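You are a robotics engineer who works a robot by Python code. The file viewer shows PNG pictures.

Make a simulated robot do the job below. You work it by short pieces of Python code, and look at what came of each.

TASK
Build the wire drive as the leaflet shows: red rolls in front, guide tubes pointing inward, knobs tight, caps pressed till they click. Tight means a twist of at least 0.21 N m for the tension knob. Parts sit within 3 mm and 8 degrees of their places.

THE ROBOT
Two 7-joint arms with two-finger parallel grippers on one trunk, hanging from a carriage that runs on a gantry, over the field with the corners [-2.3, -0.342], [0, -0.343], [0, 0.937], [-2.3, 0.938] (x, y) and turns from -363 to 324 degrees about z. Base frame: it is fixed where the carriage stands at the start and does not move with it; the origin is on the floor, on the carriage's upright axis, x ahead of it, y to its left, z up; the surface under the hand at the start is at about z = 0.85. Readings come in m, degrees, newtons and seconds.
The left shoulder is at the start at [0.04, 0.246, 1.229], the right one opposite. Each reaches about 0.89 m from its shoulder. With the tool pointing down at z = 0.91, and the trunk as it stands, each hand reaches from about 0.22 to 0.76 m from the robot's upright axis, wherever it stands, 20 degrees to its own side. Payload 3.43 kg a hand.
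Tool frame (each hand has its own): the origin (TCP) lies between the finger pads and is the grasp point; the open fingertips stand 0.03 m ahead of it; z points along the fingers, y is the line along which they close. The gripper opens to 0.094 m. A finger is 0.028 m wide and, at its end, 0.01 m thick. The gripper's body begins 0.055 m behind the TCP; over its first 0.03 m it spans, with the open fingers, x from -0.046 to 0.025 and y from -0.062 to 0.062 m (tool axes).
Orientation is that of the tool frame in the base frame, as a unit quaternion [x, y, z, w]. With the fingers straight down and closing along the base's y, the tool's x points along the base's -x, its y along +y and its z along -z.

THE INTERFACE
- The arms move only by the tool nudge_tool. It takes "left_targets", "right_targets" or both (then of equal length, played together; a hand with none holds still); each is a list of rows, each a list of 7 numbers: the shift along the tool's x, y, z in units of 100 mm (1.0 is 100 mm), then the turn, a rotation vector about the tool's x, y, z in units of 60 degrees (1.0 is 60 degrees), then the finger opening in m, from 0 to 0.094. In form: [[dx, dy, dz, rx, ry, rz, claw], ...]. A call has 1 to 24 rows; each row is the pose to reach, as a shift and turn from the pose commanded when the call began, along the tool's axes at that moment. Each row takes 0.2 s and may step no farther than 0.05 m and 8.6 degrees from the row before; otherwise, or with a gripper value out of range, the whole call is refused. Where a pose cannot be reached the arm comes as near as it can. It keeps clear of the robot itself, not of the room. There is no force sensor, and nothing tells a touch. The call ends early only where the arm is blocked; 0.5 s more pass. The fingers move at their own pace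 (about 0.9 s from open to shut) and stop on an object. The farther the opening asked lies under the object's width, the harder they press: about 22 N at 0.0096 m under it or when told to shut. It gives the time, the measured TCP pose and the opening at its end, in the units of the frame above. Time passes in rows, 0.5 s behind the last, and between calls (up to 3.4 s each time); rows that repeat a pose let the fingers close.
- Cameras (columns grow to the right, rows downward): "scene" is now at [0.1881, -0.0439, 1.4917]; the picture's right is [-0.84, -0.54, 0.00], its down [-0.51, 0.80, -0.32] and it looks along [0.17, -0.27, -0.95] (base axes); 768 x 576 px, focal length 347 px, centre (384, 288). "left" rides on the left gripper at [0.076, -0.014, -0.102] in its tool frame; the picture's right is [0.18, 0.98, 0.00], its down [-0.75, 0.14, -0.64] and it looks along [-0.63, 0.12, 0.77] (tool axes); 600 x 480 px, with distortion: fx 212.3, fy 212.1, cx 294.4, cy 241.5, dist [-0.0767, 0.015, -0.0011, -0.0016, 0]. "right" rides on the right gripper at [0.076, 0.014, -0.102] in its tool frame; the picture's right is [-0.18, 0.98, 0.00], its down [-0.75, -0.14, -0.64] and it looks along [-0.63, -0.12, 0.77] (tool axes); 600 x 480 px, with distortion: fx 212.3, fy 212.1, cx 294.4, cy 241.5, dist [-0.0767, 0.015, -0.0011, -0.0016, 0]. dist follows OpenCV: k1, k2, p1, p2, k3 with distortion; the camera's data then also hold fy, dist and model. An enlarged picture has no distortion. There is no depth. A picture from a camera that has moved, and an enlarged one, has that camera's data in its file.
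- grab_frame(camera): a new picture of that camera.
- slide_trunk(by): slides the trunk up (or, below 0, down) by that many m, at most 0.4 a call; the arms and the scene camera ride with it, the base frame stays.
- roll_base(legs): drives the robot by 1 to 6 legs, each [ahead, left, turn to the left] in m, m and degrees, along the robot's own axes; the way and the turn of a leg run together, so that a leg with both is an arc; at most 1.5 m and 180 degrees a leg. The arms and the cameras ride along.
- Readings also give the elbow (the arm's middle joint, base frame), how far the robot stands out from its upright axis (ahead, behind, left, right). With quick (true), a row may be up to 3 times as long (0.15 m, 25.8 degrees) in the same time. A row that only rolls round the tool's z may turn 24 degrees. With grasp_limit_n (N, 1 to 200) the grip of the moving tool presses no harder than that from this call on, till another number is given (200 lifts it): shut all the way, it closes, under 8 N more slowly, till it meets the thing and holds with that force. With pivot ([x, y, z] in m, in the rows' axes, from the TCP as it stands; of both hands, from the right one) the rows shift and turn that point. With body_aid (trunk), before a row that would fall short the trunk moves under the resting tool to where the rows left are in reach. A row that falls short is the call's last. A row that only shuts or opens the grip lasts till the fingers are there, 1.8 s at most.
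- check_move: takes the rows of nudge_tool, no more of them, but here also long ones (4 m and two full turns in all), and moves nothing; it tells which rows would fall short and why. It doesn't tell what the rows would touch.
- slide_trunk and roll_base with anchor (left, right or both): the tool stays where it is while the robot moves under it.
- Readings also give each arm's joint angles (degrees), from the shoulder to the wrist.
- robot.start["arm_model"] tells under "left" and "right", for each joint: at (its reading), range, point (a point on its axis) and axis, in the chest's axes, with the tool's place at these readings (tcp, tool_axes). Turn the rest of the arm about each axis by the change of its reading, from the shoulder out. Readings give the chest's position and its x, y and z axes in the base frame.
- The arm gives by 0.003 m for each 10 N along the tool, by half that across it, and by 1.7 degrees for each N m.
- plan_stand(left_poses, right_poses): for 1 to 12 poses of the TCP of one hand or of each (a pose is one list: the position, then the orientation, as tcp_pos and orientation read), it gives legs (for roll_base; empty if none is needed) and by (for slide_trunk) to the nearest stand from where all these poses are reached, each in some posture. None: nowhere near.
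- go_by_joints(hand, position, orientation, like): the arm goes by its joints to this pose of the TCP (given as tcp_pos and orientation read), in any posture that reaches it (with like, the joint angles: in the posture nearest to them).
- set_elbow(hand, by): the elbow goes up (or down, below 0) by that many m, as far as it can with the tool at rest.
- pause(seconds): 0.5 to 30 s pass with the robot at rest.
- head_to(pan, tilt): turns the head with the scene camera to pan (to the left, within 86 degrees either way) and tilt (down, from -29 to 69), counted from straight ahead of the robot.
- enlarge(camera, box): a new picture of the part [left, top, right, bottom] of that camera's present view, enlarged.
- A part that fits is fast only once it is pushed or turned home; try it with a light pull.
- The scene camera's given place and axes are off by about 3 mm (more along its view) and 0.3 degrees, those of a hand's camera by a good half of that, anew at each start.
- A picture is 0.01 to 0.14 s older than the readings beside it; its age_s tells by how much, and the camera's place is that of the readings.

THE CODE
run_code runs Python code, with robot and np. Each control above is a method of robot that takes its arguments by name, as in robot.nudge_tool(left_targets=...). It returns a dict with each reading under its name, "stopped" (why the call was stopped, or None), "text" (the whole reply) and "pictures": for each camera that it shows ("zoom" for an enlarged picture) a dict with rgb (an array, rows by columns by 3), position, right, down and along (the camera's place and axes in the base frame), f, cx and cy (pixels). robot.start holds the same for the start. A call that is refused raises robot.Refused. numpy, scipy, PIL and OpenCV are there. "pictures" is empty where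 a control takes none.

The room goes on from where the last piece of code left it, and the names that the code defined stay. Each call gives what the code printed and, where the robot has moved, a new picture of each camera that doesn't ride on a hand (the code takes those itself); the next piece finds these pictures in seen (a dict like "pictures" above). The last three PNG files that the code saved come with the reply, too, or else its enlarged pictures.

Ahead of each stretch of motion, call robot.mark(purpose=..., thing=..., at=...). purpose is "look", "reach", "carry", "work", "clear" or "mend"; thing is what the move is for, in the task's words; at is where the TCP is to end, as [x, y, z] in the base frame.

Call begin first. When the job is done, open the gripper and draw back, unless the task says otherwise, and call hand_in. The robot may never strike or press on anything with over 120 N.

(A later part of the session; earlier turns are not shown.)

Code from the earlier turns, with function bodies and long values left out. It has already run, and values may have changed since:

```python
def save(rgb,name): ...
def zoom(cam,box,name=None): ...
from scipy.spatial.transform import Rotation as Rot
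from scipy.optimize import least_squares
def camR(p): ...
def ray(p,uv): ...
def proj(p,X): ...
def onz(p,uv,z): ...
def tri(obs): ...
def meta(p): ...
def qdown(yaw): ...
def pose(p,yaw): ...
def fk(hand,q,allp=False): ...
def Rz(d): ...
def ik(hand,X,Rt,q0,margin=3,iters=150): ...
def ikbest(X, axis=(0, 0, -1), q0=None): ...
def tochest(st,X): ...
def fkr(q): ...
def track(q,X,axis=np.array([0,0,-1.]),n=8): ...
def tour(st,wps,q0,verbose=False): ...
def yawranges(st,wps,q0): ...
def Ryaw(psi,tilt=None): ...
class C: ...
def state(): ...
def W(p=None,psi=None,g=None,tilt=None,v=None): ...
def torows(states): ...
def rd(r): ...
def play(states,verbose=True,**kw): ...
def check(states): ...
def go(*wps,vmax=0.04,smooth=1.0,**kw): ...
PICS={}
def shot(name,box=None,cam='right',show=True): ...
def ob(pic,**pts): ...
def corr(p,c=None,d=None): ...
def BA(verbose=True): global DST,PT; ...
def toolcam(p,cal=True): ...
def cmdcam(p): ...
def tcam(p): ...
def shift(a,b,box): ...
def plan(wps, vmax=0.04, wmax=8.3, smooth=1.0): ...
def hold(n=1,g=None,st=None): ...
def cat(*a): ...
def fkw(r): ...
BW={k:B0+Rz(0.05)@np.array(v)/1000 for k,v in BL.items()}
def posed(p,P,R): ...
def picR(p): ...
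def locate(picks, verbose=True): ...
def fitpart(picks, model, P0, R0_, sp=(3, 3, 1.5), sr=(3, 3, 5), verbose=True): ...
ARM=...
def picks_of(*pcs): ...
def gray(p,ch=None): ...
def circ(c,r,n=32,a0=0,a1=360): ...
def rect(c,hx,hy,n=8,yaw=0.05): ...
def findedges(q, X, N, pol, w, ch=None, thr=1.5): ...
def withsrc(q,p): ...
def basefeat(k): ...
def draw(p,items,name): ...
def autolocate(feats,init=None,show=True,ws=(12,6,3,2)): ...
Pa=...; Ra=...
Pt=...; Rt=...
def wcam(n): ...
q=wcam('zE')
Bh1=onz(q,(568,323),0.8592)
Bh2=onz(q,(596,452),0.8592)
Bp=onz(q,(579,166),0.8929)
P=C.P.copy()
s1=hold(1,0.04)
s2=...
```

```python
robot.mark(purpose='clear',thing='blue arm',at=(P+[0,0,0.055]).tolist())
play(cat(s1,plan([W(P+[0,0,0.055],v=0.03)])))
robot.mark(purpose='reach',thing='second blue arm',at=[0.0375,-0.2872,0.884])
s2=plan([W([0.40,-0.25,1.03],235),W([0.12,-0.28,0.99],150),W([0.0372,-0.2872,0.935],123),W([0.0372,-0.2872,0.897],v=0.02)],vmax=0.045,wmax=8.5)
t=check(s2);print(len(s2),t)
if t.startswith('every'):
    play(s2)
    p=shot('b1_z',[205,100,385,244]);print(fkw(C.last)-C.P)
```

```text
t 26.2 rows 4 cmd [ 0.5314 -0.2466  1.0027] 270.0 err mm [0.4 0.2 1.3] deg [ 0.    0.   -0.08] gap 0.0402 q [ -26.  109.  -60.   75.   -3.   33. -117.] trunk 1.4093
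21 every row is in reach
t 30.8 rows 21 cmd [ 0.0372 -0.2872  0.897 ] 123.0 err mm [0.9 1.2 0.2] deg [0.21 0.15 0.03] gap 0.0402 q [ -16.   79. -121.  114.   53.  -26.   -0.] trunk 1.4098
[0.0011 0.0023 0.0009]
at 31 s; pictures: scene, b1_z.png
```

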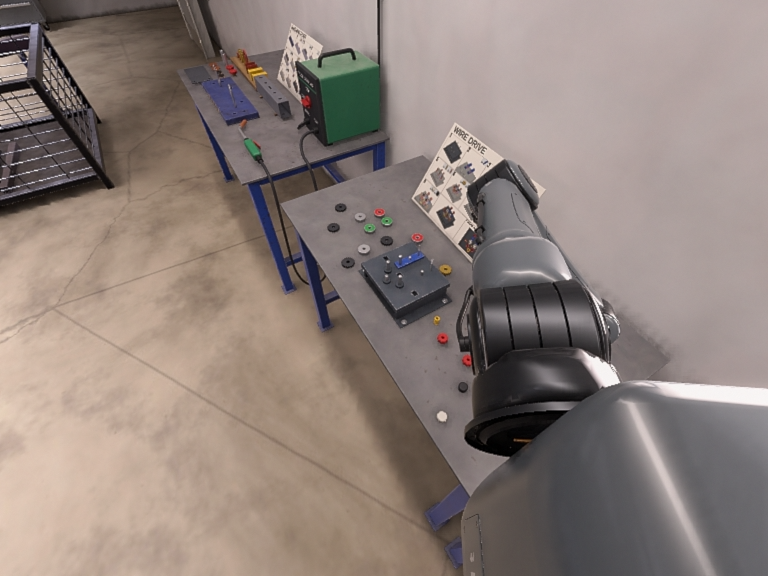

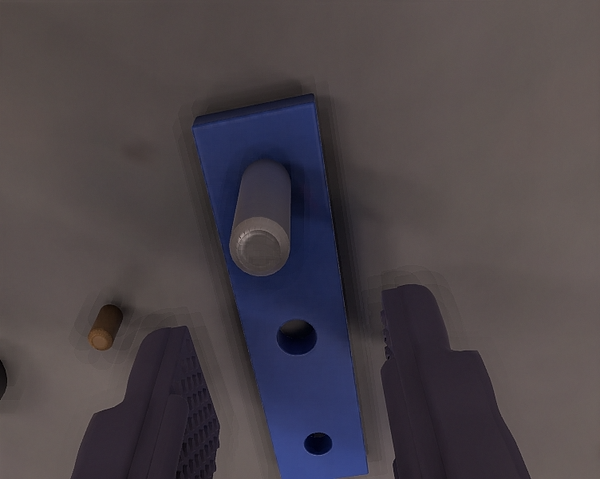

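```python
Pa,Ra=fitpart({'b1_z':dict(h1=(296,337),h2=(318,443),pin=(259,251),c1=(192,127),c2=(315,100),c4=(368,473))},ARM,np.array([0,0,0.038]),np.eye(3),sr=(.3,.3,5))
s=shot('s_a',[345,230,473,326],cam='scene');s=shot('s_b',[425,115,553,211],cam='scene')
```

```text
part in tool [ 1.68  0.35 37.07] rot [-0.08  0.12  0.8 ] res [0.8 0.3 0.5 1.  1.8 0.5]
at 31 s; pictures: s_a.png, s_b.png
```

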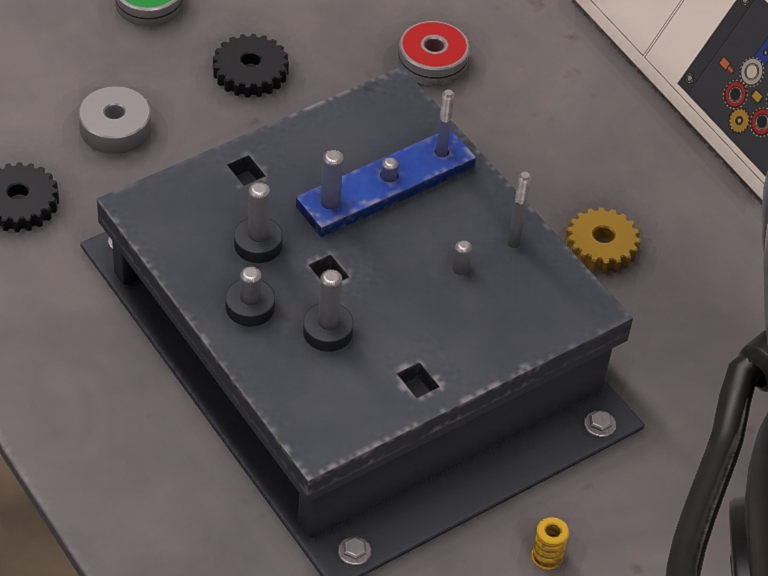

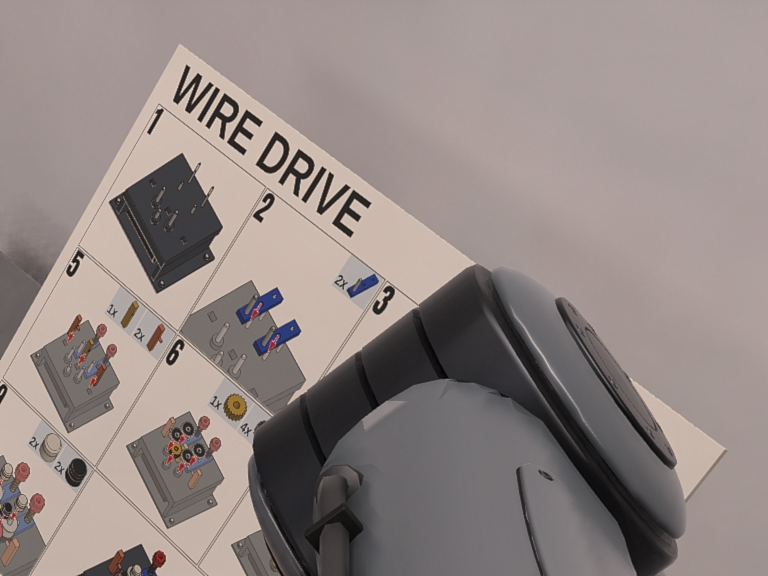

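```python
def Rc(): return Ryaw(C.psi,C.tilt)
def checked(st,**kw):
    t=check(st)
    if not t.startswith('every'): print('CHECK:',t);raise RuntimeError('check')
    return play(st,**kw)
tgt=C.P+Rc()@(Pa-np.array([-0.006,-0.0004,0.0235]))
st=plan([W(tgt,122.2)],vmax=0.008)
play(cat(st,hold(1,0.0,st)))
p=shot('b2_z',[205,100,385,264])
robot.mark(purpose='carry',thing='second blue arm',at=[0.468,-0.242,0.947])
st=plan([W(C.P+[0,0,0.04],v=0.025),W([0.10,-0.275,1.0],150),W([0.38,-0.245,1.02],245),W([0.4675,-0.2415,1.012],270),W([0.4675,-0.2415,1.0],v=0.008)],vmax=0.04,wmax=8.5)
print(len(st));checked(st)
p=shot('b3_full');p=shot('b3_z',[205,100,385,264])
```

```text
t 32.3 rows 4 cmd [ 0.0408 -0.2941  0.8834] 122.2 err mm [-0.4 -1.3 -0. ] deg [ 0.16  0.04 -0.1 ] gap 0.0233 q [ -16.   77. -120.  110.   52.  -26.    3.] trunk 1.4098
22
t 37.1 rows 22 cmd [ 0.4675 -0.2415  1.    ] 270.0 err mm [-0.3  0.1 -1.2] deg [-0.16 -0.16  0.  ] gap 0.0233 q [ -33.  116.  -66.   90.   12.   22. -110.] trunk 1.4098
at 37 s; pictures: scene, b2_z.png, b3_full.png, b3_z.png
```

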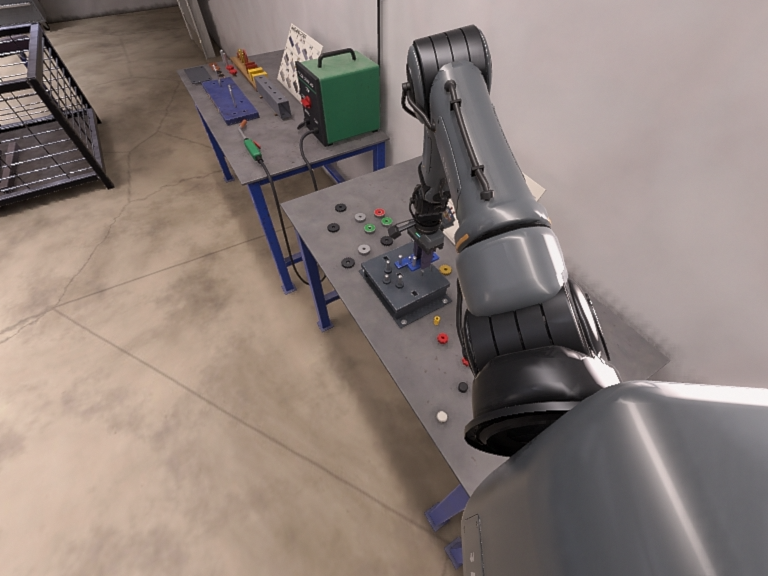

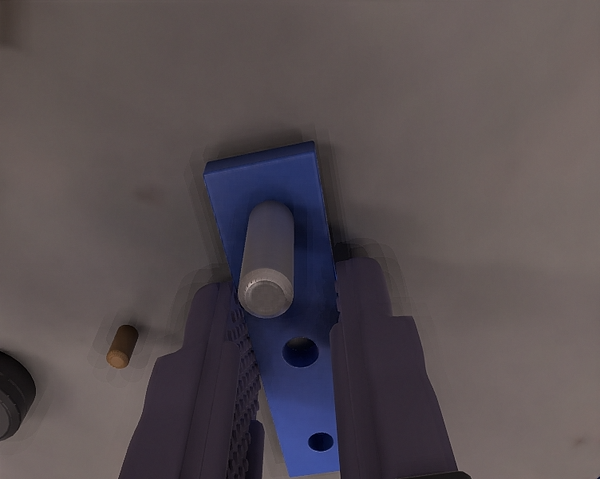

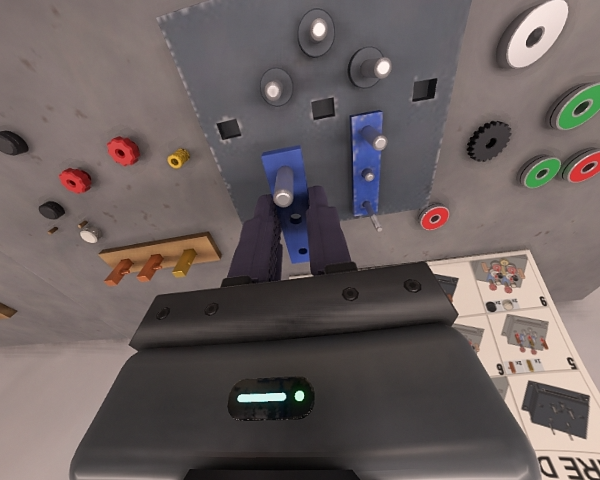

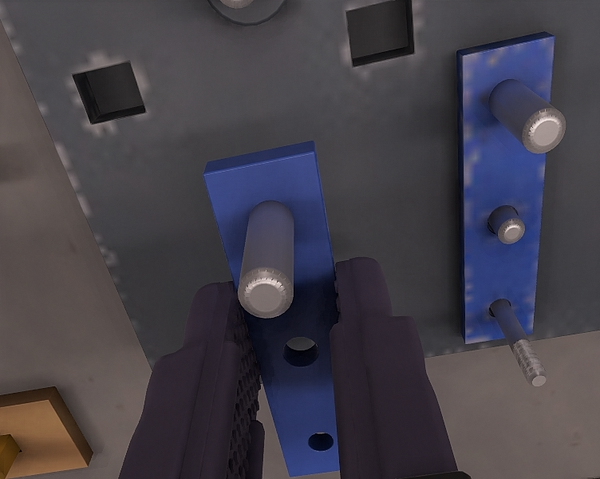

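```python
p=shot('b3_z2',[205,10,450,150],show=False)
Pa,Ra=fitpart({'b3_z':dict(h1=(301,352),h2=(320,441),pin=(265,297),c1=(204,175),c2=(315,151),c3=(289,477))},ARM,np.array([-0.006,0,0.0235]),np.eye(3))
Pt,Rt=autolocate({'b3_z2':['C','L','R','mot','shL','shR'],'b3_z':['pivL','studL','C','R']})
print(fkw(C.last)-C.P)
for k,t in (('h1','pivR'),('h2','studR')): print(k,Pt+Rt@(Pa+Ra@np.array(ARM[k])/1000),BW[t])
```

```text
part in tool [-7.31 -0.49 24.2 ] rot [-0.24 -0.24  0.18] res [0.4 0.5 0.2 1.2 0.9 0.2]
tool-cmd mm [ 0.82 -1.01 -0.17] rot vs cmd [-0.02 -0.15 -0.04] n 255 med px 0.37
[-0.002   0.0012  0.0004]
h1 [ 0.4679 -0.2498  0.9756] [ 0.4693 -0.2489  0.9316]
h2 [ 0.4678 -0.2818  0.9758] [ 0.4694 -0.2808  0.9638]
at 37 s; pictures: o_b3_z2.png, o_b3_z.png
```

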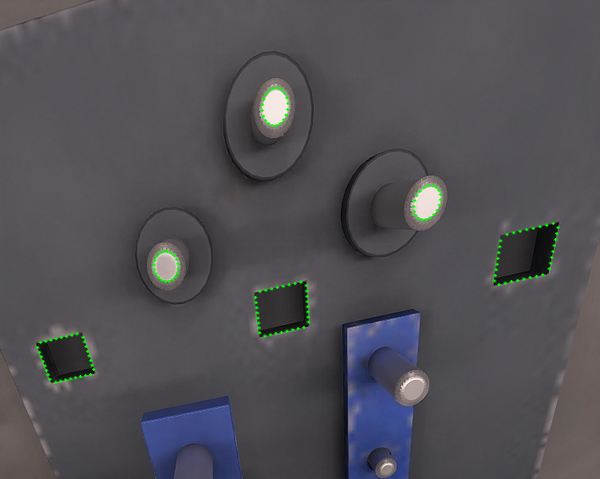

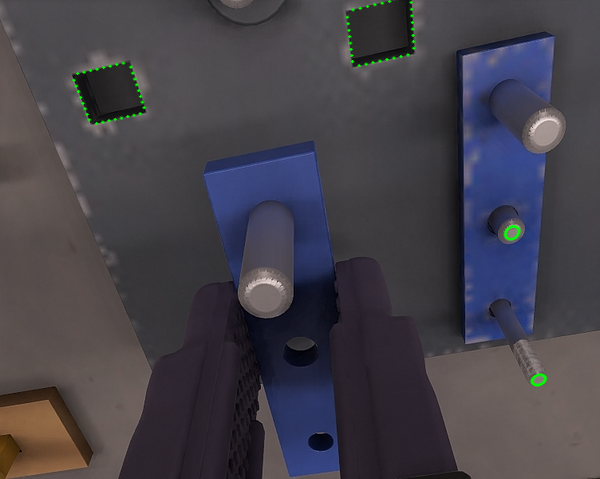

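```python
P=C.P.copy()
go(W(P+[0.0007,0.0008,-0.003],v=0.002),W(P+[0.0007,0.0008,-0.013]),vmax=0.004)
p=shot('b4_z2',[205,0,450,150],show=False);p=shot('b4_z',[205,100,385,264])
print(fkw(C.last)-C.P)
Pt,Rt=autolocate({'b4_z2':['C','L','R','mot','shL','shR'],'b4_z':['pivL','studL','R']},init=np.array([.002,-.0007,0]),show=False)
for k,t in (('h1','pivR'),('h2','studR')): print(k,Pt+Rt@(Pa+Ra@np.array(ARM[k])/1000),BW[t])
```

```text
t 38.6 rows 6 cmd [ 0.4682 -0.2407  0.987 ] 270.0 err mm [0.4 0.5 0.9] deg [-0.16 -0.16  0.  ] gap 0.0233 q [ -34.  114.  -64.   88.   10.   22. -110.] trunk 1.4098
[0.0003 0.001  0.0014]
tool-cmd mm [ 2.12 -0.7   0.26] rot vs cmd [-0.02 -0.14 -0.09] n 228 med px 0.38
h1 [ 0.4699 -0.2487  0.9631] [ 0.4693 -0.2489  0.9316]
h2 [ 0.4697 -0.2807  0.9632] [ 0.4694 -0.2808  0.9638]
at 39 s; pictures: scene, b4_z.png
```

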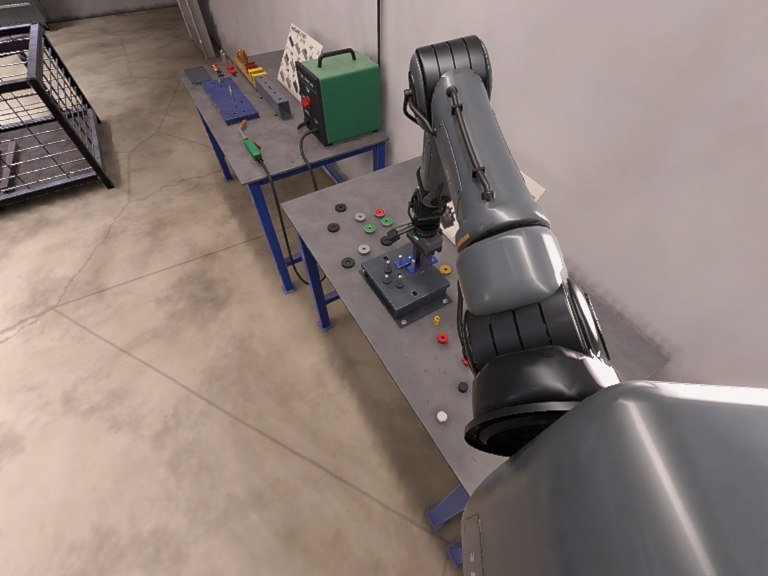

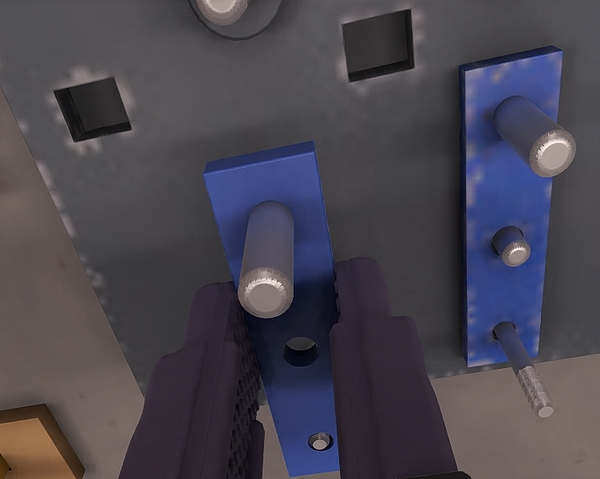

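```python
P=C.P.copy()
st=plan([W(P+[-0.0004,-0.0001,-0.02],v=0.008),W(P+[-0.0004,-0.0001,-0.0415])],vmax=0.006)
play(st)
p=shot('b5_z',[190,100,400,270])
robot.mark(purpose='clear',thing='second blue arm',at=(C.P+[0,0,0.058]).tolist())
s1=hold(1,0.036);C.g=0.036
TO=np.array([0.002,-0.0007,0.0002])   # true minus commanded, once settled
sp=PT['spr2']-TO
s2=plan([W(C.P+[0,0,0.058],v=0.03),W([0.36,-0.218,0.995]),W([sp[0],sp[1],0.94]),W([sp[0],sp[1],0.894],v=0.015)],vmax=0.04)
robot.mark(purpose='reach',thing='spring',at=[sp[0],sp[1],0.890])
checked(cat(s1,s2))
p=shot('c1_z',[235,140,355,236]);print(fkw(C.last)-C.P)
```

```text
t 40.7 rows 8 cmd [ 0.4678 -0.2408  0.9455] 270.0 err mm [1.3 0.7 0.1] deg [-0.08 -0.08 -0.16] gap 0.0233 q [ -37.  108.  -57.   83.    5.   21. -113.] trunk 1.4098
t 43.7 rows 12 cmd [ 0.3385 -0.2154  0.894 ] 270.0 err mm [-1.1  0.3 -0.5] deg [-0.08 -0.08 -0.16] gap 0.0364 q [ -33.  103.  -62.  101.    6.   -0. -119.] trunk 1.4098
[-0.0014  0.0011  0.0005]
at 44 s; pictures: scene, b5_z.png, c1_z.png
```

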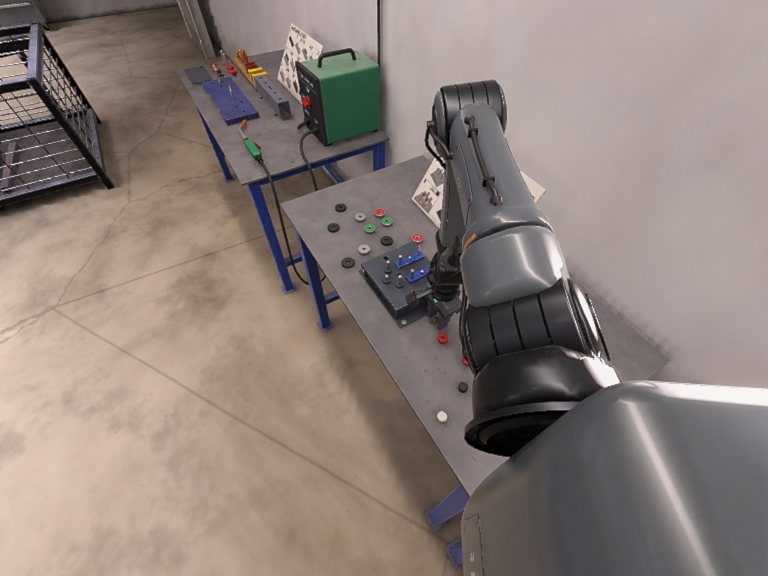

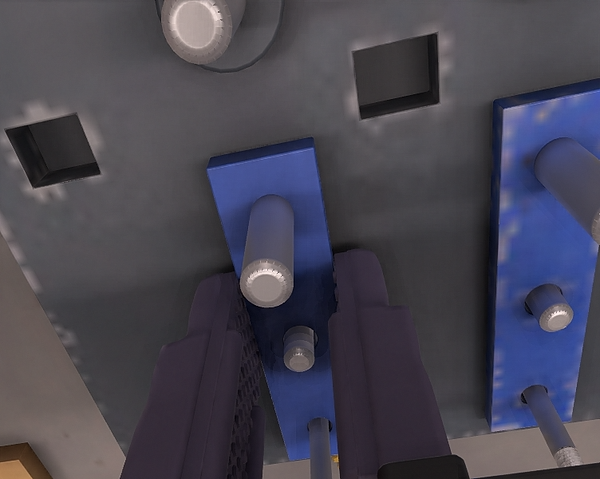

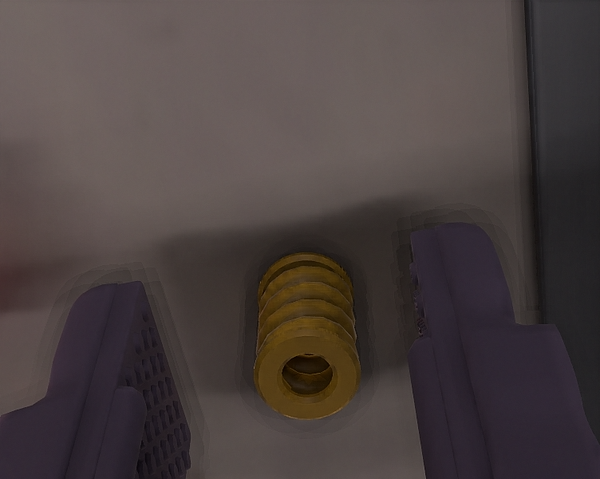

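```python
def fitround(pc,c0,rings,free_z=False,free_r=False,ws=(8,4,2),ch=None,cam=None,show=True,up=-1,tilt=False,zs=1.5,verbose=True):
    # rings: (radius m, depth below the top face m, polarity, a0, a1); frame: tool (up=-1) or world (up=+1, cam given)
    p=PICS[pc];q=withsrc(tcam(p) if cam is None else dict(cam),p);c0=np.array(c0,float);nr=len(rings);x=np.zeros(5+nr)
    def geo(x,i):
        r,dz,pol,a0,a1=rings[i];X,N=circ([0,0,-up*dz],r+x[5+i]/1000,48,a0,a1)
        Rr=Rot.from_rotvec(np.radians([x[3],x[4],0])).as_matrix()
        return c0+x[:3]/1000+X@Rr.T,N@Rr.T
    for w in ws:
        M=[]
        for i in range(nr):
            X,N=geo(x,i);e,n,ok=findedges(q,X,N,rings[i][2],w,ch);M.append((i,e,n,ok))
        def f(x): return np.concatenate([(((proj(q,geo(x,i)[0])-e)*n).sum(1)*0.5)[ok] for i,e,n,ok in M]+[x[:2]/10,[x[2]/(zs if free_z else 1e-3)],x[3:5]/(3 if tilt else 1e-3),x[5:]/(2 if free_r else 1e-3)])
        o=least_squares(f,x,loss='cauchy',f_scale=max(0.5,w/5));x=o.x
    c=c0+x[:3]/1000
    if verbose: print('centre',np.round(c*1000,2),'tilt',np.round(x[3:5],1),'r',[round(rings[i][0]*1000+x[5+i],2) for i in range(nr)],'med px',round(float(np.median(np.abs(o.fun[:-5-nr]))*2),2),'n',len(o.fun)-5-nr)
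    if show: draw(p,[(proj(q,geo(x,i)[0]),(0,255,0)) for i in range(nr)],'o_'+pc)
    return c
q=tcam(PICS['c1_z']);c0=onz(q,(307,377),0.0191);print(c0)
c=fitround('c1_z',c0,[(.0075,0,0,0,360),(.0038,0,1,0,360)],free_r=True)
for h in (0.021,0.022,0.023,0.024): print(h,proj(q,c+[0.0075,0,h]))
```

```text
[-0.0008  0.0014  0.0191]
centre [-0.27  1.44 19.1 ] tilt [-0.  0.] r [np.float64(7.57), np.float64(3.47)] med px 0.44 n 92
0.021 [296.4166 257.0744]
0.022 [296.404  254.0513]
0.023 [296.3914 251.0574]
0.024 [296.379  248.0923]
at 44 s; pictures: o_c1_z.png
```

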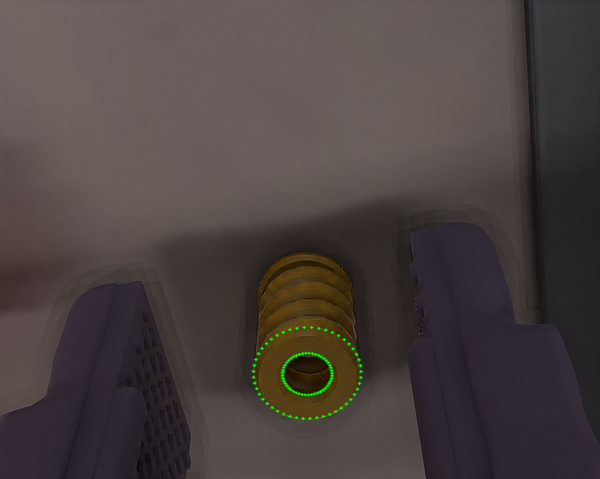

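```python
st=plan([W(C.P+[0.0008,0,-0.004])],vmax=0.004)
play(cat(st,hold(1,0.0,st)))
p=shot('c2_z',[235,140,355,236])
t=BW['studL']-TO
robot.mark(purpose='carry',thing='spring',at=[t[0],t[1],0.959])
checked(plan([W(C.P+[0,0,0.06],v=0.03),W([0.38,-0.235,1.025]),W([t[0],t[1],1.025]),W([t[0],t[1],1.0065],v=0.008)]))
p=shot('c3_full');p=shot('c3_z',[235,140,355,236]);print(fkw(C.last)-C.P)
```

```text
t 45.3 rows 3 cmd [ 0.3393 -0.2154  0.89  ] 270.0 err mm [-0.7 -0.6  1.5] deg [-0.08 -0.08 -0.16] gap 0.0139 q [ -33.  103.  -62.  101.    6.   -0. -119.] trunk 1.4098
t 48.2 rows 12 cmd [ 0.5314 -0.2801  1.0065] 270.0 err mm [ 1.6 -0.6  0.2] deg [-0.08 -0.08 -0.16] gap 0.0139 q [ -35.  109.  -62.   70.   10.   35. -110.] trunk 1.4098
[-0.0011  0.0002 -0.0002]
at 48 s; pictures: scene, c2_z.png, c3_full.png, c3_z.png
```

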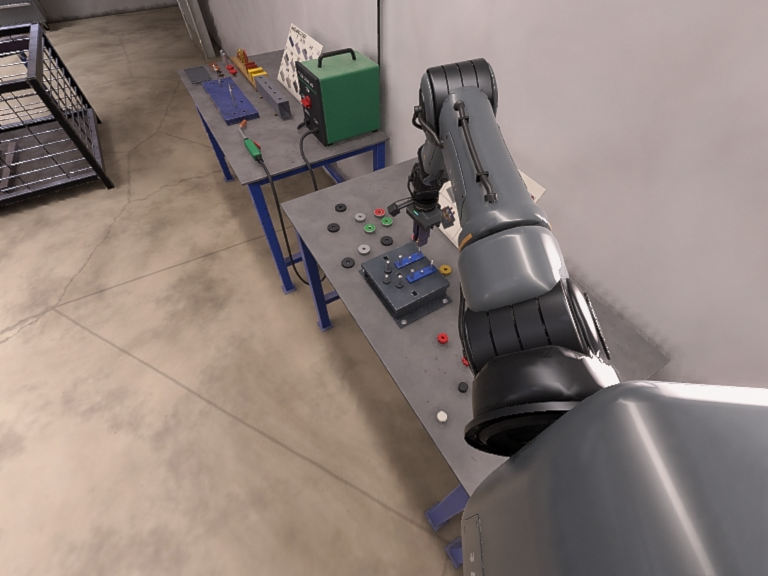

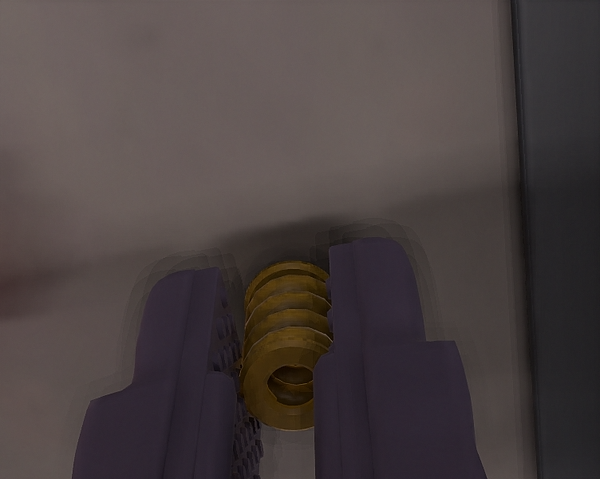

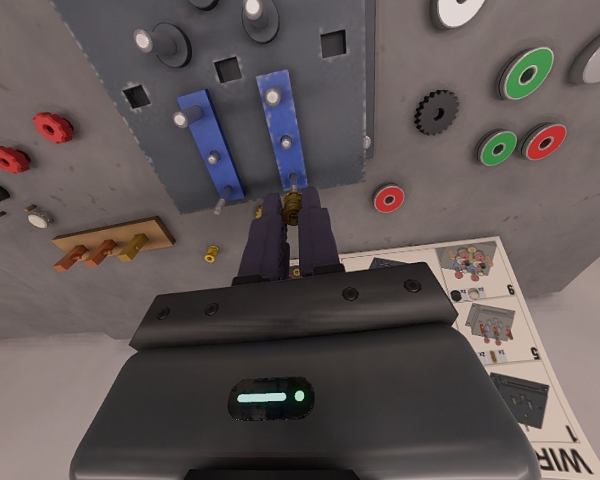

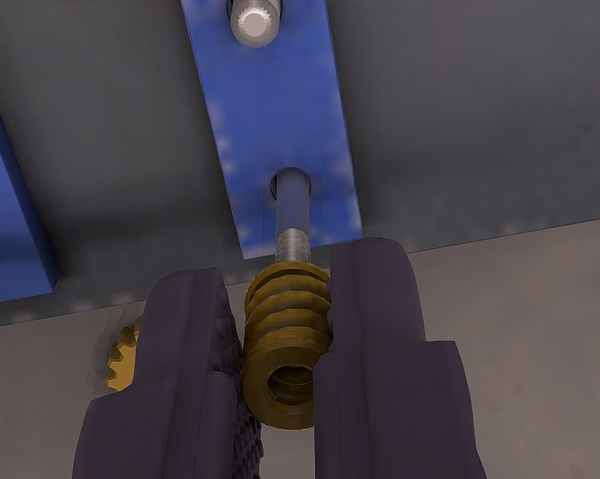

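```python
p=shot('c3_z2',[115,15,355,207],show=False)
Pt,Rt=autolocate({'c3_z2':['C','L','R','shR','pivL','pivR'],'c3_z':['pivL']},init=TO)
q=tcam(PICS['c3_z']);c0=onz(q,(293,384),0.0157)
SPR=[(.0075,0,0,150,330),(.0035,0,1,130,400),(.0075,.0222,0,-50,40)]
c=fitround('c3_z',c0,SPR,ws=(5,3,2))
print(Pt+Rt@c,BW['studL'])
```

```text
tool-cmd mm [ 2.5  -0.84 -0.3 ] rot vs cmd [-0.12 -0.11 -0.09] n 176 med px 0.52
centre [ 0.51 -0.37 15.7 ] tilt [-0.  0.] r [np.float64(7.5), np.float64(3.5), np.float64(7.5)] med px 0.68 n 137
[ 0.5335 -0.2804  0.9905] [ 0.5334 -0.2808  0.9638]
at 48 s; pictures: o_c3_z2.png, o_c3_z.png
```

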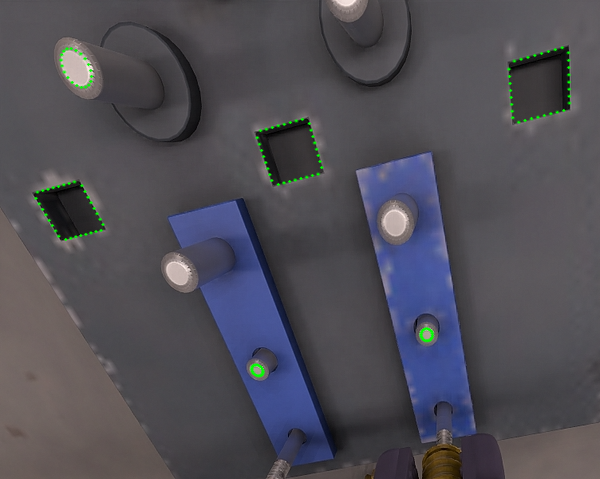

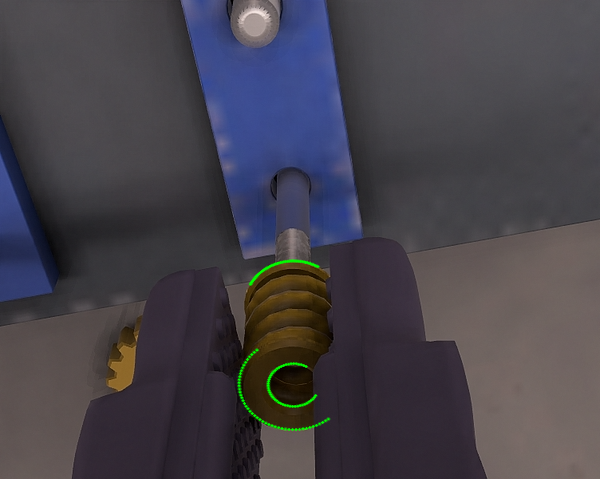

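```python
P=C.P.copy()
go(W(P+[0,-0.0003,-0.012],v=0.004),W(P+[0,-0.0003,-0.046]),vmax=0.008)
p=shot('c4_z',[235,140,355,236]);print(fkw(C.last)-C.P)
```

```text
t 50.2 rows 9 cmd [ 0.5314 -0.2804  0.9605] 270.0 err mm [0.8 0.9 0.7] deg [-0.08 -0.08 -0.16] gap 0.0139 q [ -41.  102.  -50.   64.    2.   34. -116.] trunk 1.4099
[0.0002 0.0007 0.0011]
at 50 s; pictures: scene, c4_z.png
```

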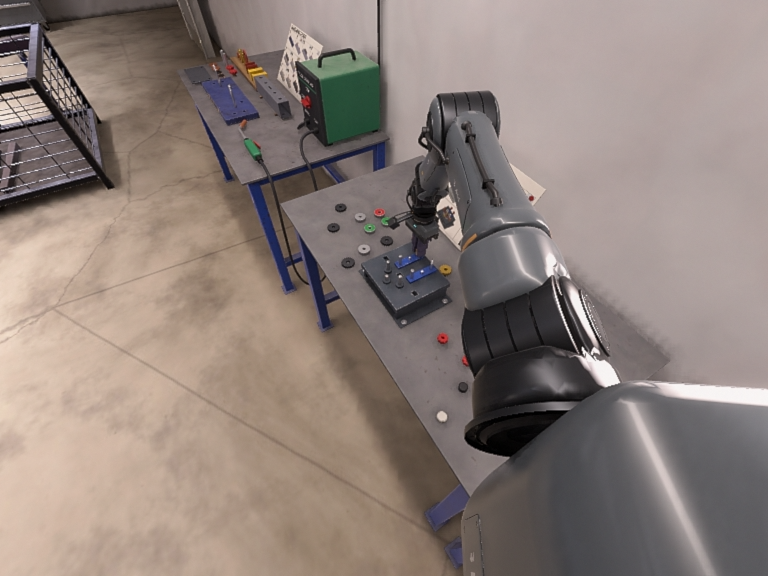

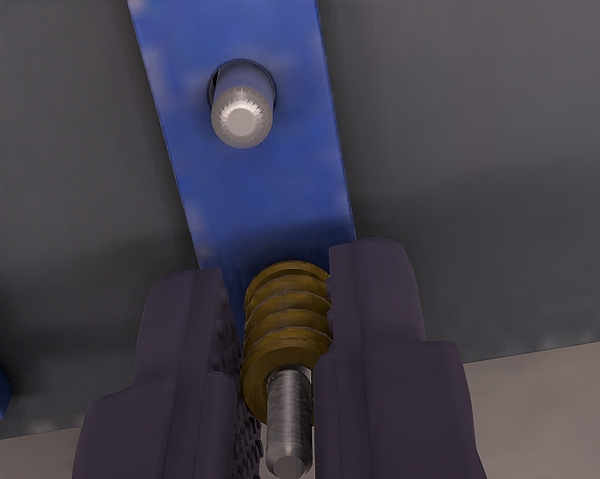

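```python
robot.mark(purpose='clear',thing='spring',at=(C.P+[0,0,0.05]).tolist())
s1=hold(1,0.036);C.g=0.036
sp=PT['spr1']-TO
s2=plan([W(C.P+[0,0,0.05],v=0.025),W([0.40,-0.385,1.005]),W([sp[0],sp[1],0.94]),W([sp[0],sp[1],0.894],v=0.015)],vmax=0.04)
robot.mark(purpose='reach',thing='second spring',at=[sp[0],sp[1],0.890])
checked(cat(s1,s2))
p=shot('d1_z',[235,140,355,236]);print(fkw(C.last)-C.P)
c=fitround('d1_z',[0,0,0.0193],[(.0075,0,0,100,260),(.0035,0,1,0,360),(.0075,.0222,0,-60,50)],ws=(14,8,4,2))
```

```text
t 53.9 rows 14 cmd [ 0.373  -0.4053  0.894 ] 270.0 err mm [1.6 0.4 1.8] deg [-0.08 -0.08 -0.16] gap 0.0359 q [ -27.   89.  -90.   66.   29.   21. -114.] trunk 1.4098
[0.0011 0.0012 0.0022]
centre [ 0.47 -0.7  19.3 ] tilt [ 0. -0.] r [np.float64(7.5), np.float64(3.5), np.float64(7.5)] med px 0.42 n 142
at 54 s; pictures: scene, d1_z.png, o_d1_z.png
```

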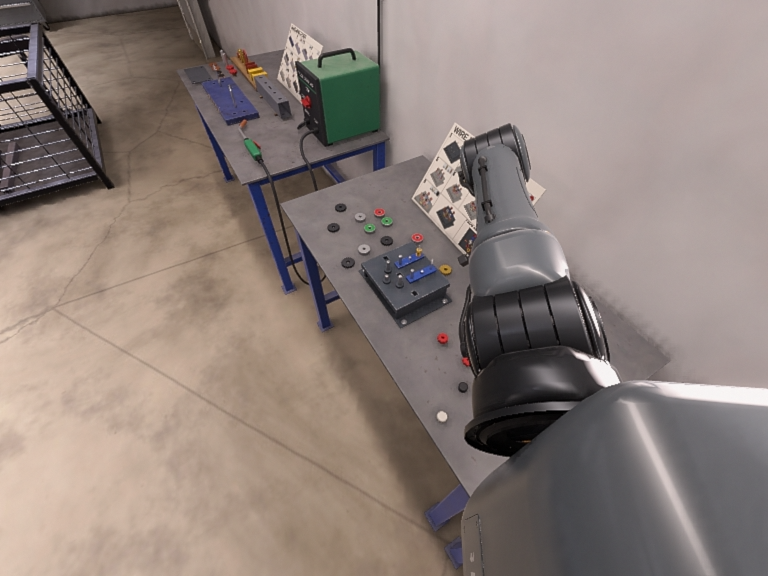

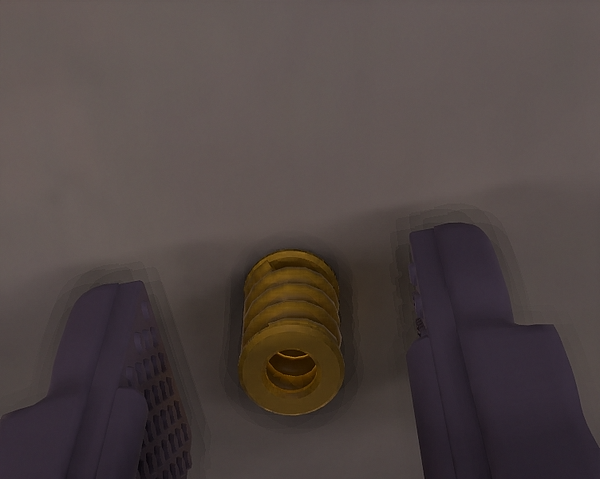

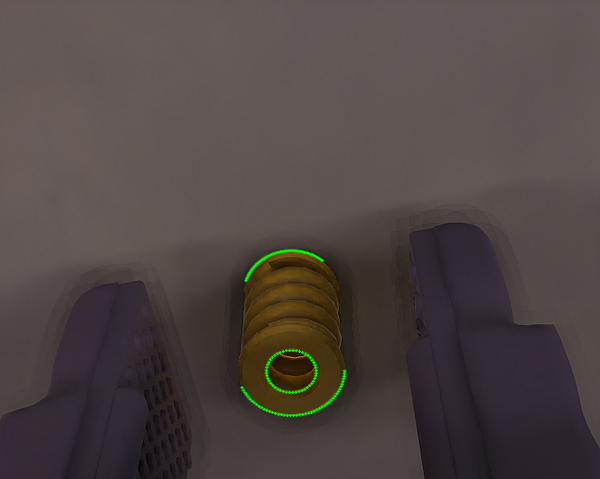

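```python
st=plan([W(C.P+[0.0002,0,-0.004])],vmax=0.004)
play(cat(st,hold(1,0.0,st)))
t=BW['studR']-TO+[0,-0.0003,0]
robot.mark(purpose='carry',thing='second spring',at=[t[0],t[1],0.960])
checked(plan([W(C.P+[0,0,0.05],v=0.03),W([0.41,-0.36,1.02]),W([t[0],t[1],1.025]),W([t[0],t[1],1.0065],v=0.008)]))
p=shot('d3_z',[235,140,355,236],show=False);p=shot('d3_z2',[180,5,440,213],show=False);print(fkw(C.last)-C.P)
Pt,Rt=autolocate({'d3_z2':['C','L','R','shL','pivL','pivR'],'d3_z':['pivR']},init=TO)
c=fitround('d3_z',[0.0005,-0.0004,0.0157],SPR,ws=(8,5,3,2))
print(Pt+Rt@c,BW['studR'])
```

```text
t 55.3 rows 3 cmd [ 0.3732 -0.4053  0.89  ] 270.0 err mm [0.6 0.2 1.3] deg [-0.08 -0.08 -0.16] gap 0.0129 q [ -27.   89.  -90.   65.   29.   21. -114.] trunk 1.4098
t 57.8 rows 10 cmd [ 0.4674 -0.2804  1.0065] 270.0 err mm [-1.  -1.1  0.6] deg [-0.08 -0.08 -0.16] gap 0.0129 q [ -32.  114.  -72.   85.   17.   25. -110.] trunk 1.4098
[0.     0.0007 0.0013]
tool-cmd mm [ 2.11 -0.29  0.76] rot vs cmd [-0.11 -0.11 -0.05] n 155 med px 0.43
centre [ 0.67 -0.56 15.7 ] tilt [-0. -0.] r [np.float64(7.5), np.float64(3.5), np.float64(7.5)] med px 0.59 n 136
[ 0.469  -0.2801  0.9916] [ 0.4694 -0.2808  0.9638]
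at 58 s; pictures: scene, o_d3_z2.png, o_d3_z.png
```

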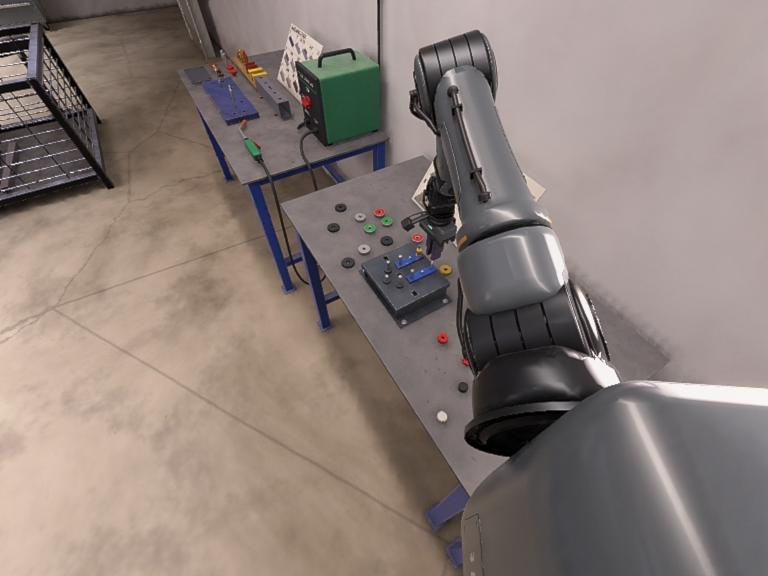

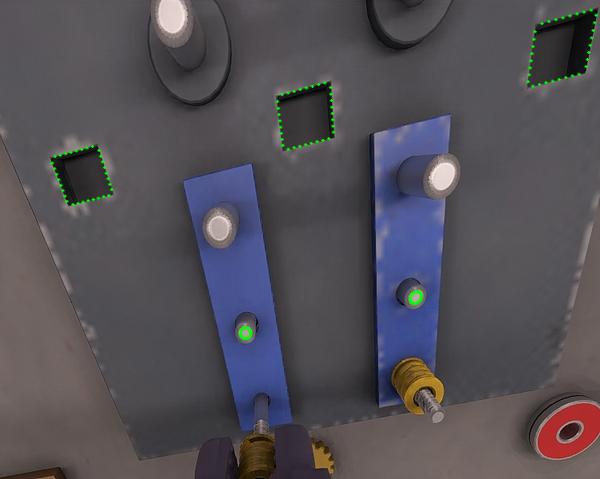

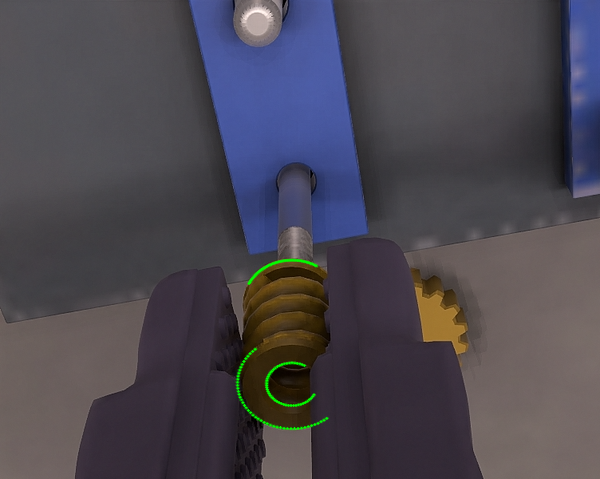

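```python
P=C.P.copy()
go(W(P+[0.0003,-0.0005,-0.002],v=0.003),W(P+[0.0003,-0.0005,-0.012],v=0.004),W(P+[0.0003,-0.0005,-0.046]),vmax=0.008)
p=shot('d4_z',[235,140,355,236]);e=fkw(C.last)-C.P;print(e)
assert abs(e[2])<0.003
robot.mark(purpose='clear',thing='second spring',at=(C.P+[0,0,0.05]).tolist())
s1=hold(1,0.05);C.g=0.05
sp=PT['knob1']-TO
s2=plan([W(C.P+[0,0,0.05],v=0.025),W([0.32,-0.21,0.995],295),W([sp[0],sp[1],0.94],300),W([sp[0],sp[1],0.896],v=0.015)],vmax=0.04)
robot.mark(purpose='reach',thing='tension knob',at=[sp[0],sp[1],0.890])
checked(cat(s1,s2))
p=shot('e1_z',[225,135,365,247]);print(fkw(C.last)-C.P)
```

```text
t 59.9 rows 9 cmd [ 0.4677 -0.2809  0.9605] 270.0 err mm [-0.1  1.   0.1] deg [-0.08 -0.08 -0.16] gap 0.0129 q [ -35.  108.  -65.   80.   12.   24. -113.] trunk 1.4098
[0.0001 0.001  0.0017]
t 63.6 rows 13 cmd [ 0.2822 -0.1937  0.896 ] 300.0 err mm [-0.5 -0.   0.9] deg [ 0.14 -0.21 -0.1 ] gap 0.0502 q [ -42.  105.  -58.  111.   11.  -10. -149.] trunk 1.4093
[0.0006 0.0019 0.0018]
at 64 s; pictures: scene, d4_z.png, e1_z.png
```

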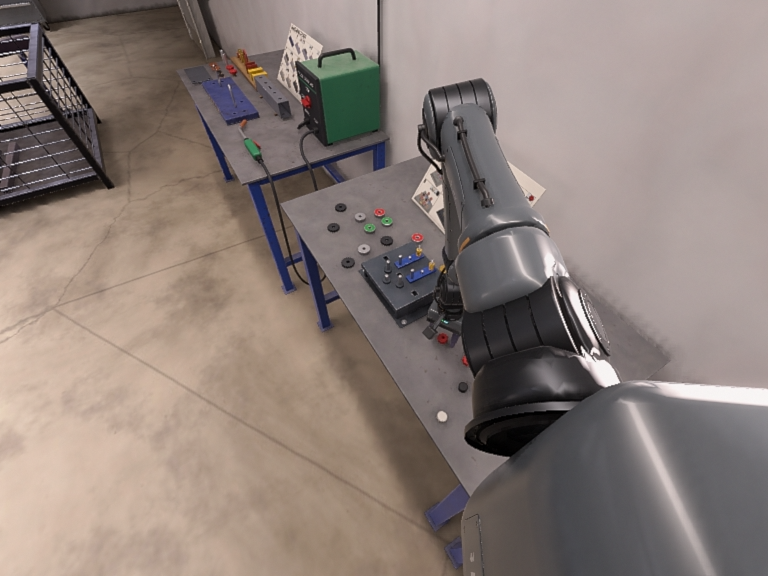

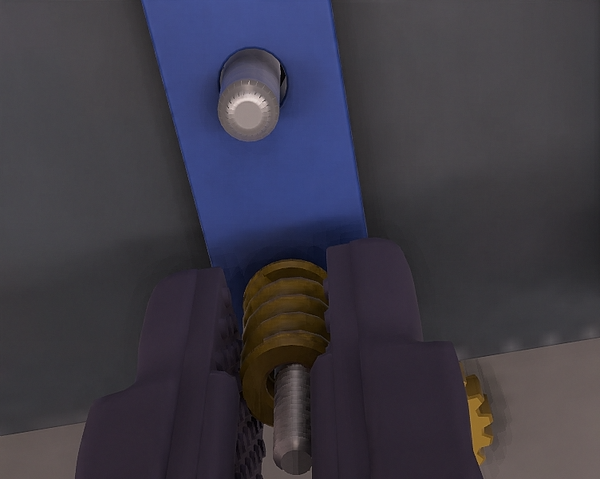

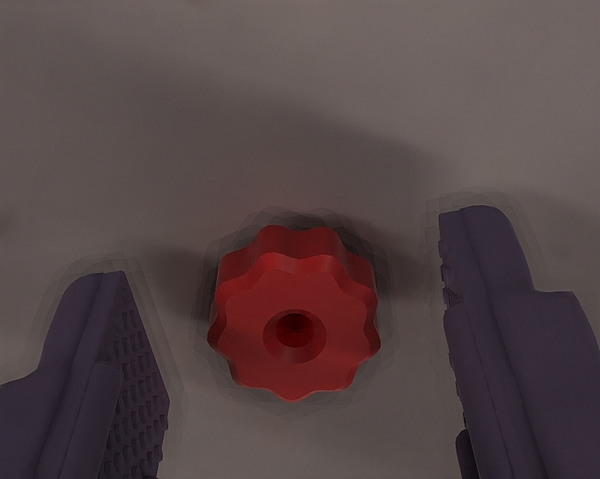

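```python
q=tcam(PICS['e1_z']);c0=onz(q,(294.5,336),0.0232)
c=fitround('e1_z',c0,[(.0058,0,0,0,360)],free_r=True,ch=(1,0,0),ws=(4,2))
for uv in [(207,338),(236,383),(293,402),(349,387),(381,346),(372,296),(328,257),(270,254),(222,287)]:
    v=onz(q,uv,0.0245)-c;print(np.round(np.hypot(v[0],v[1])*1000,1),np.round(np.degrees(np.arctan2(v[1],v[0]))))
for h in (0.010,0.012,0.014): print(h,proj(q,c+[0.0158*np.cos(-.35),0.0158*np.sin(-.35),h]))
s=shot('s_a',[385,225,465,285],cam='scene')
```

```text
centre [-1.27 -0.68 23.2 ] tilt [-0. -0.] r [np.float64(5.42)] med px 0.06 n 45
15.0 -83.0
14.8 -124.0
14.7 -168.0
15.0 150.0
15.2 111.0
14.7 72.0
15.1 32.0
15.2 -4.0
14.7 -43.0
0.01 [245.7799 235.7127]
0.012 [246.2792 230.357 ]
0.014 [246.7684 225.1095]
at 64 s; pictures: o_e1_z.png, s_a.png
```

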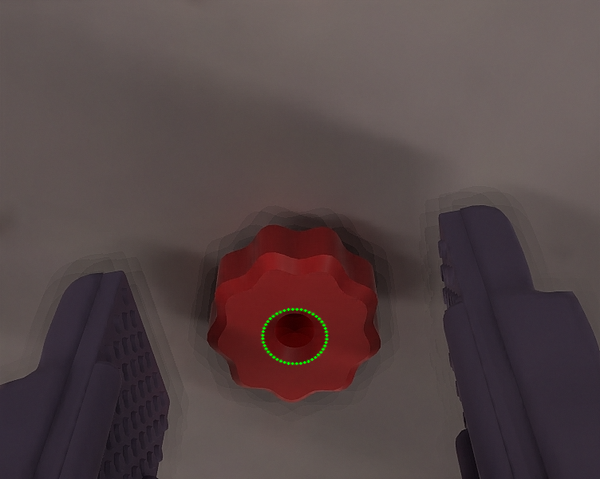

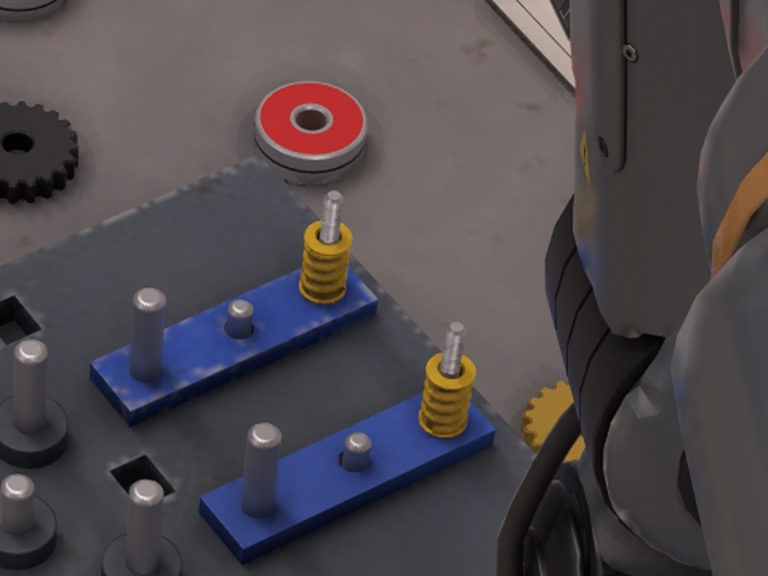

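```python
tgt=C.P+Rc()@(c-np.array([0.0,-0.0005,0.016]))
st=plan([W(tgt,296.5)],vmax=0.005)
play(cat(st,hold(1,0.0,st)))
p=shot('e2_z',[225,135,365,247],show=False)
c=fitround('e2_z',[0,-0.0005,0.016],[(.0054,0,0,0,360)],ch=(1,0,0),ws=(10,4,2),show=False)
t=BW['studL']-TO
robot.mark(purpose='carry',thing='tension knob',at=[t[0],t[1],0.985])
checked(plan([W(C.P+[0,0,0.06],v=0.03),W([0.36,-0.22,1.025],303),W([t[0],t[1],1.025],310),W([t[0],t[1],1.007],v=0.008)]))
p=shot('e3_full');p=shot('e3_z',[225,135,365,247],show=False);print(fkw(C.last)-C.P)
c=fitround('e3_z',c,[(.0054,0,0,0,360)],ch=(1,0,0),ws=(6,4,2))
```

```text
t 65.2 rows 4 cmd [ 0.2827 -0.1949  0.8888] 296.5 err mm [-1.1  0.4 -0.3] deg [ 0.19 -0.12  0.16] gap 0.0291 q [ -42.  103.  -58.  110.   10.  -10. -146.] trunk 1.4093
centre [-0.11 -0.55 16.  ] tilt [ 0. -0.] r [np.float64(5.4)] med px 0.25 n 43
t 68.3 rows 13 cmd [ 0.5314 -0.2801  1.007 ] 310.0 err mm [1.3 0.5 0.5] deg [ 0.    0.   -0.16] gap 0.0291 q [ -45.  111.  -60.   70.   20.   34. -143.] trunk 1.4085
[0.0013 0.0003 0.0006]
centre [-0.07 -0.62 16.  ] tilt [ 0. -0.] r [np.float64(5.4)] med px 0.26 n 45
at 68 s; pictures: scene, e3_full.png, o_e3_z.png
```

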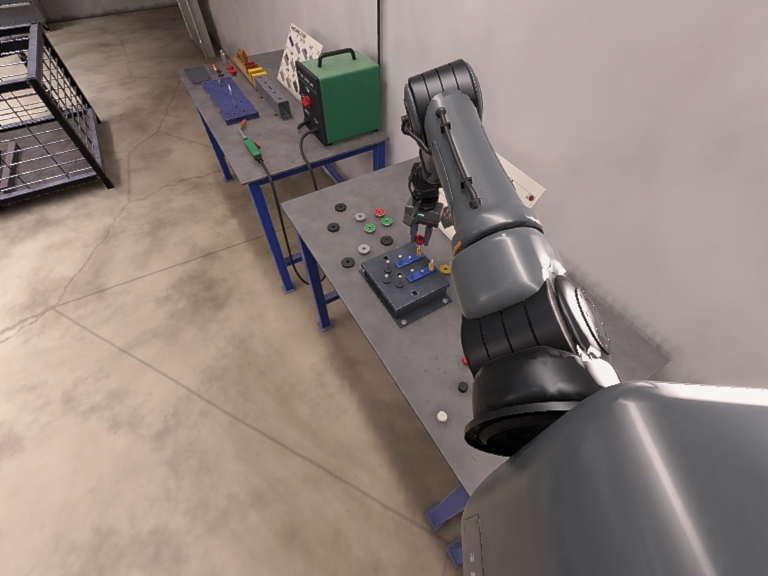

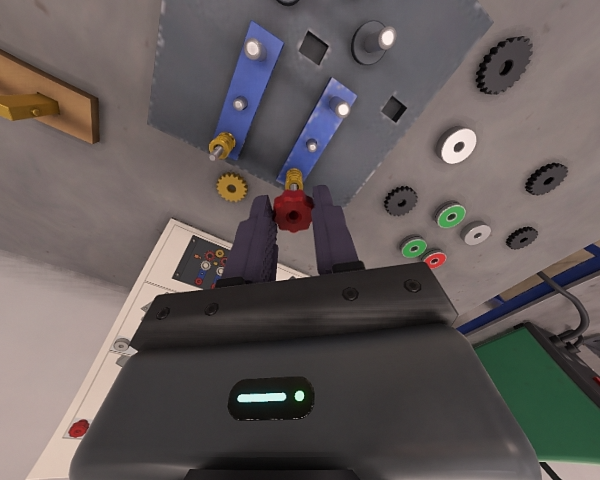

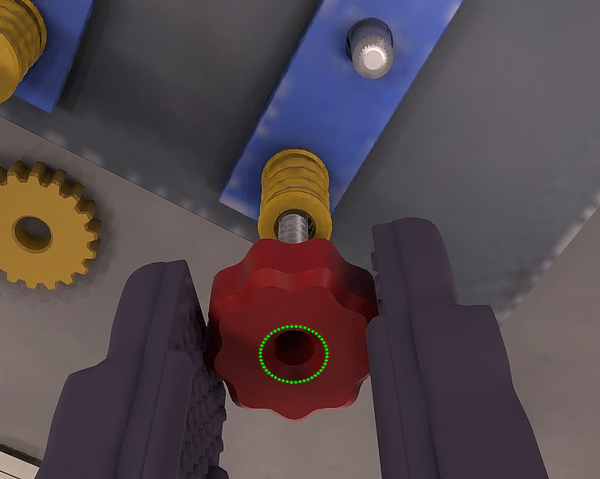

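```python
p=shot('e3_z2',[195,15,415,191],show=False)
Pt,Rt=autolocate({'e3_z2':['C','L','shL','pivL','pivR','studR'],'e3_z':['pivL']},init=TO)
print(Pt+Rt@c,BW['studL'])
s=shot('s_a',[385,210,465,270],cam='scene')
```

```text
tool-cmd mm [ 2.69 -0.78  0.33] rot vs cmd [ 0.09 -0.05 -0.1 ] n 164 med px 0.61
[ 0.5337 -0.2813  0.9913] [ 0.5334 -0.2808  0.9638]
at 68 s; pictures: o_e3_z2.png, o_e3_z.png, s_a.png
```

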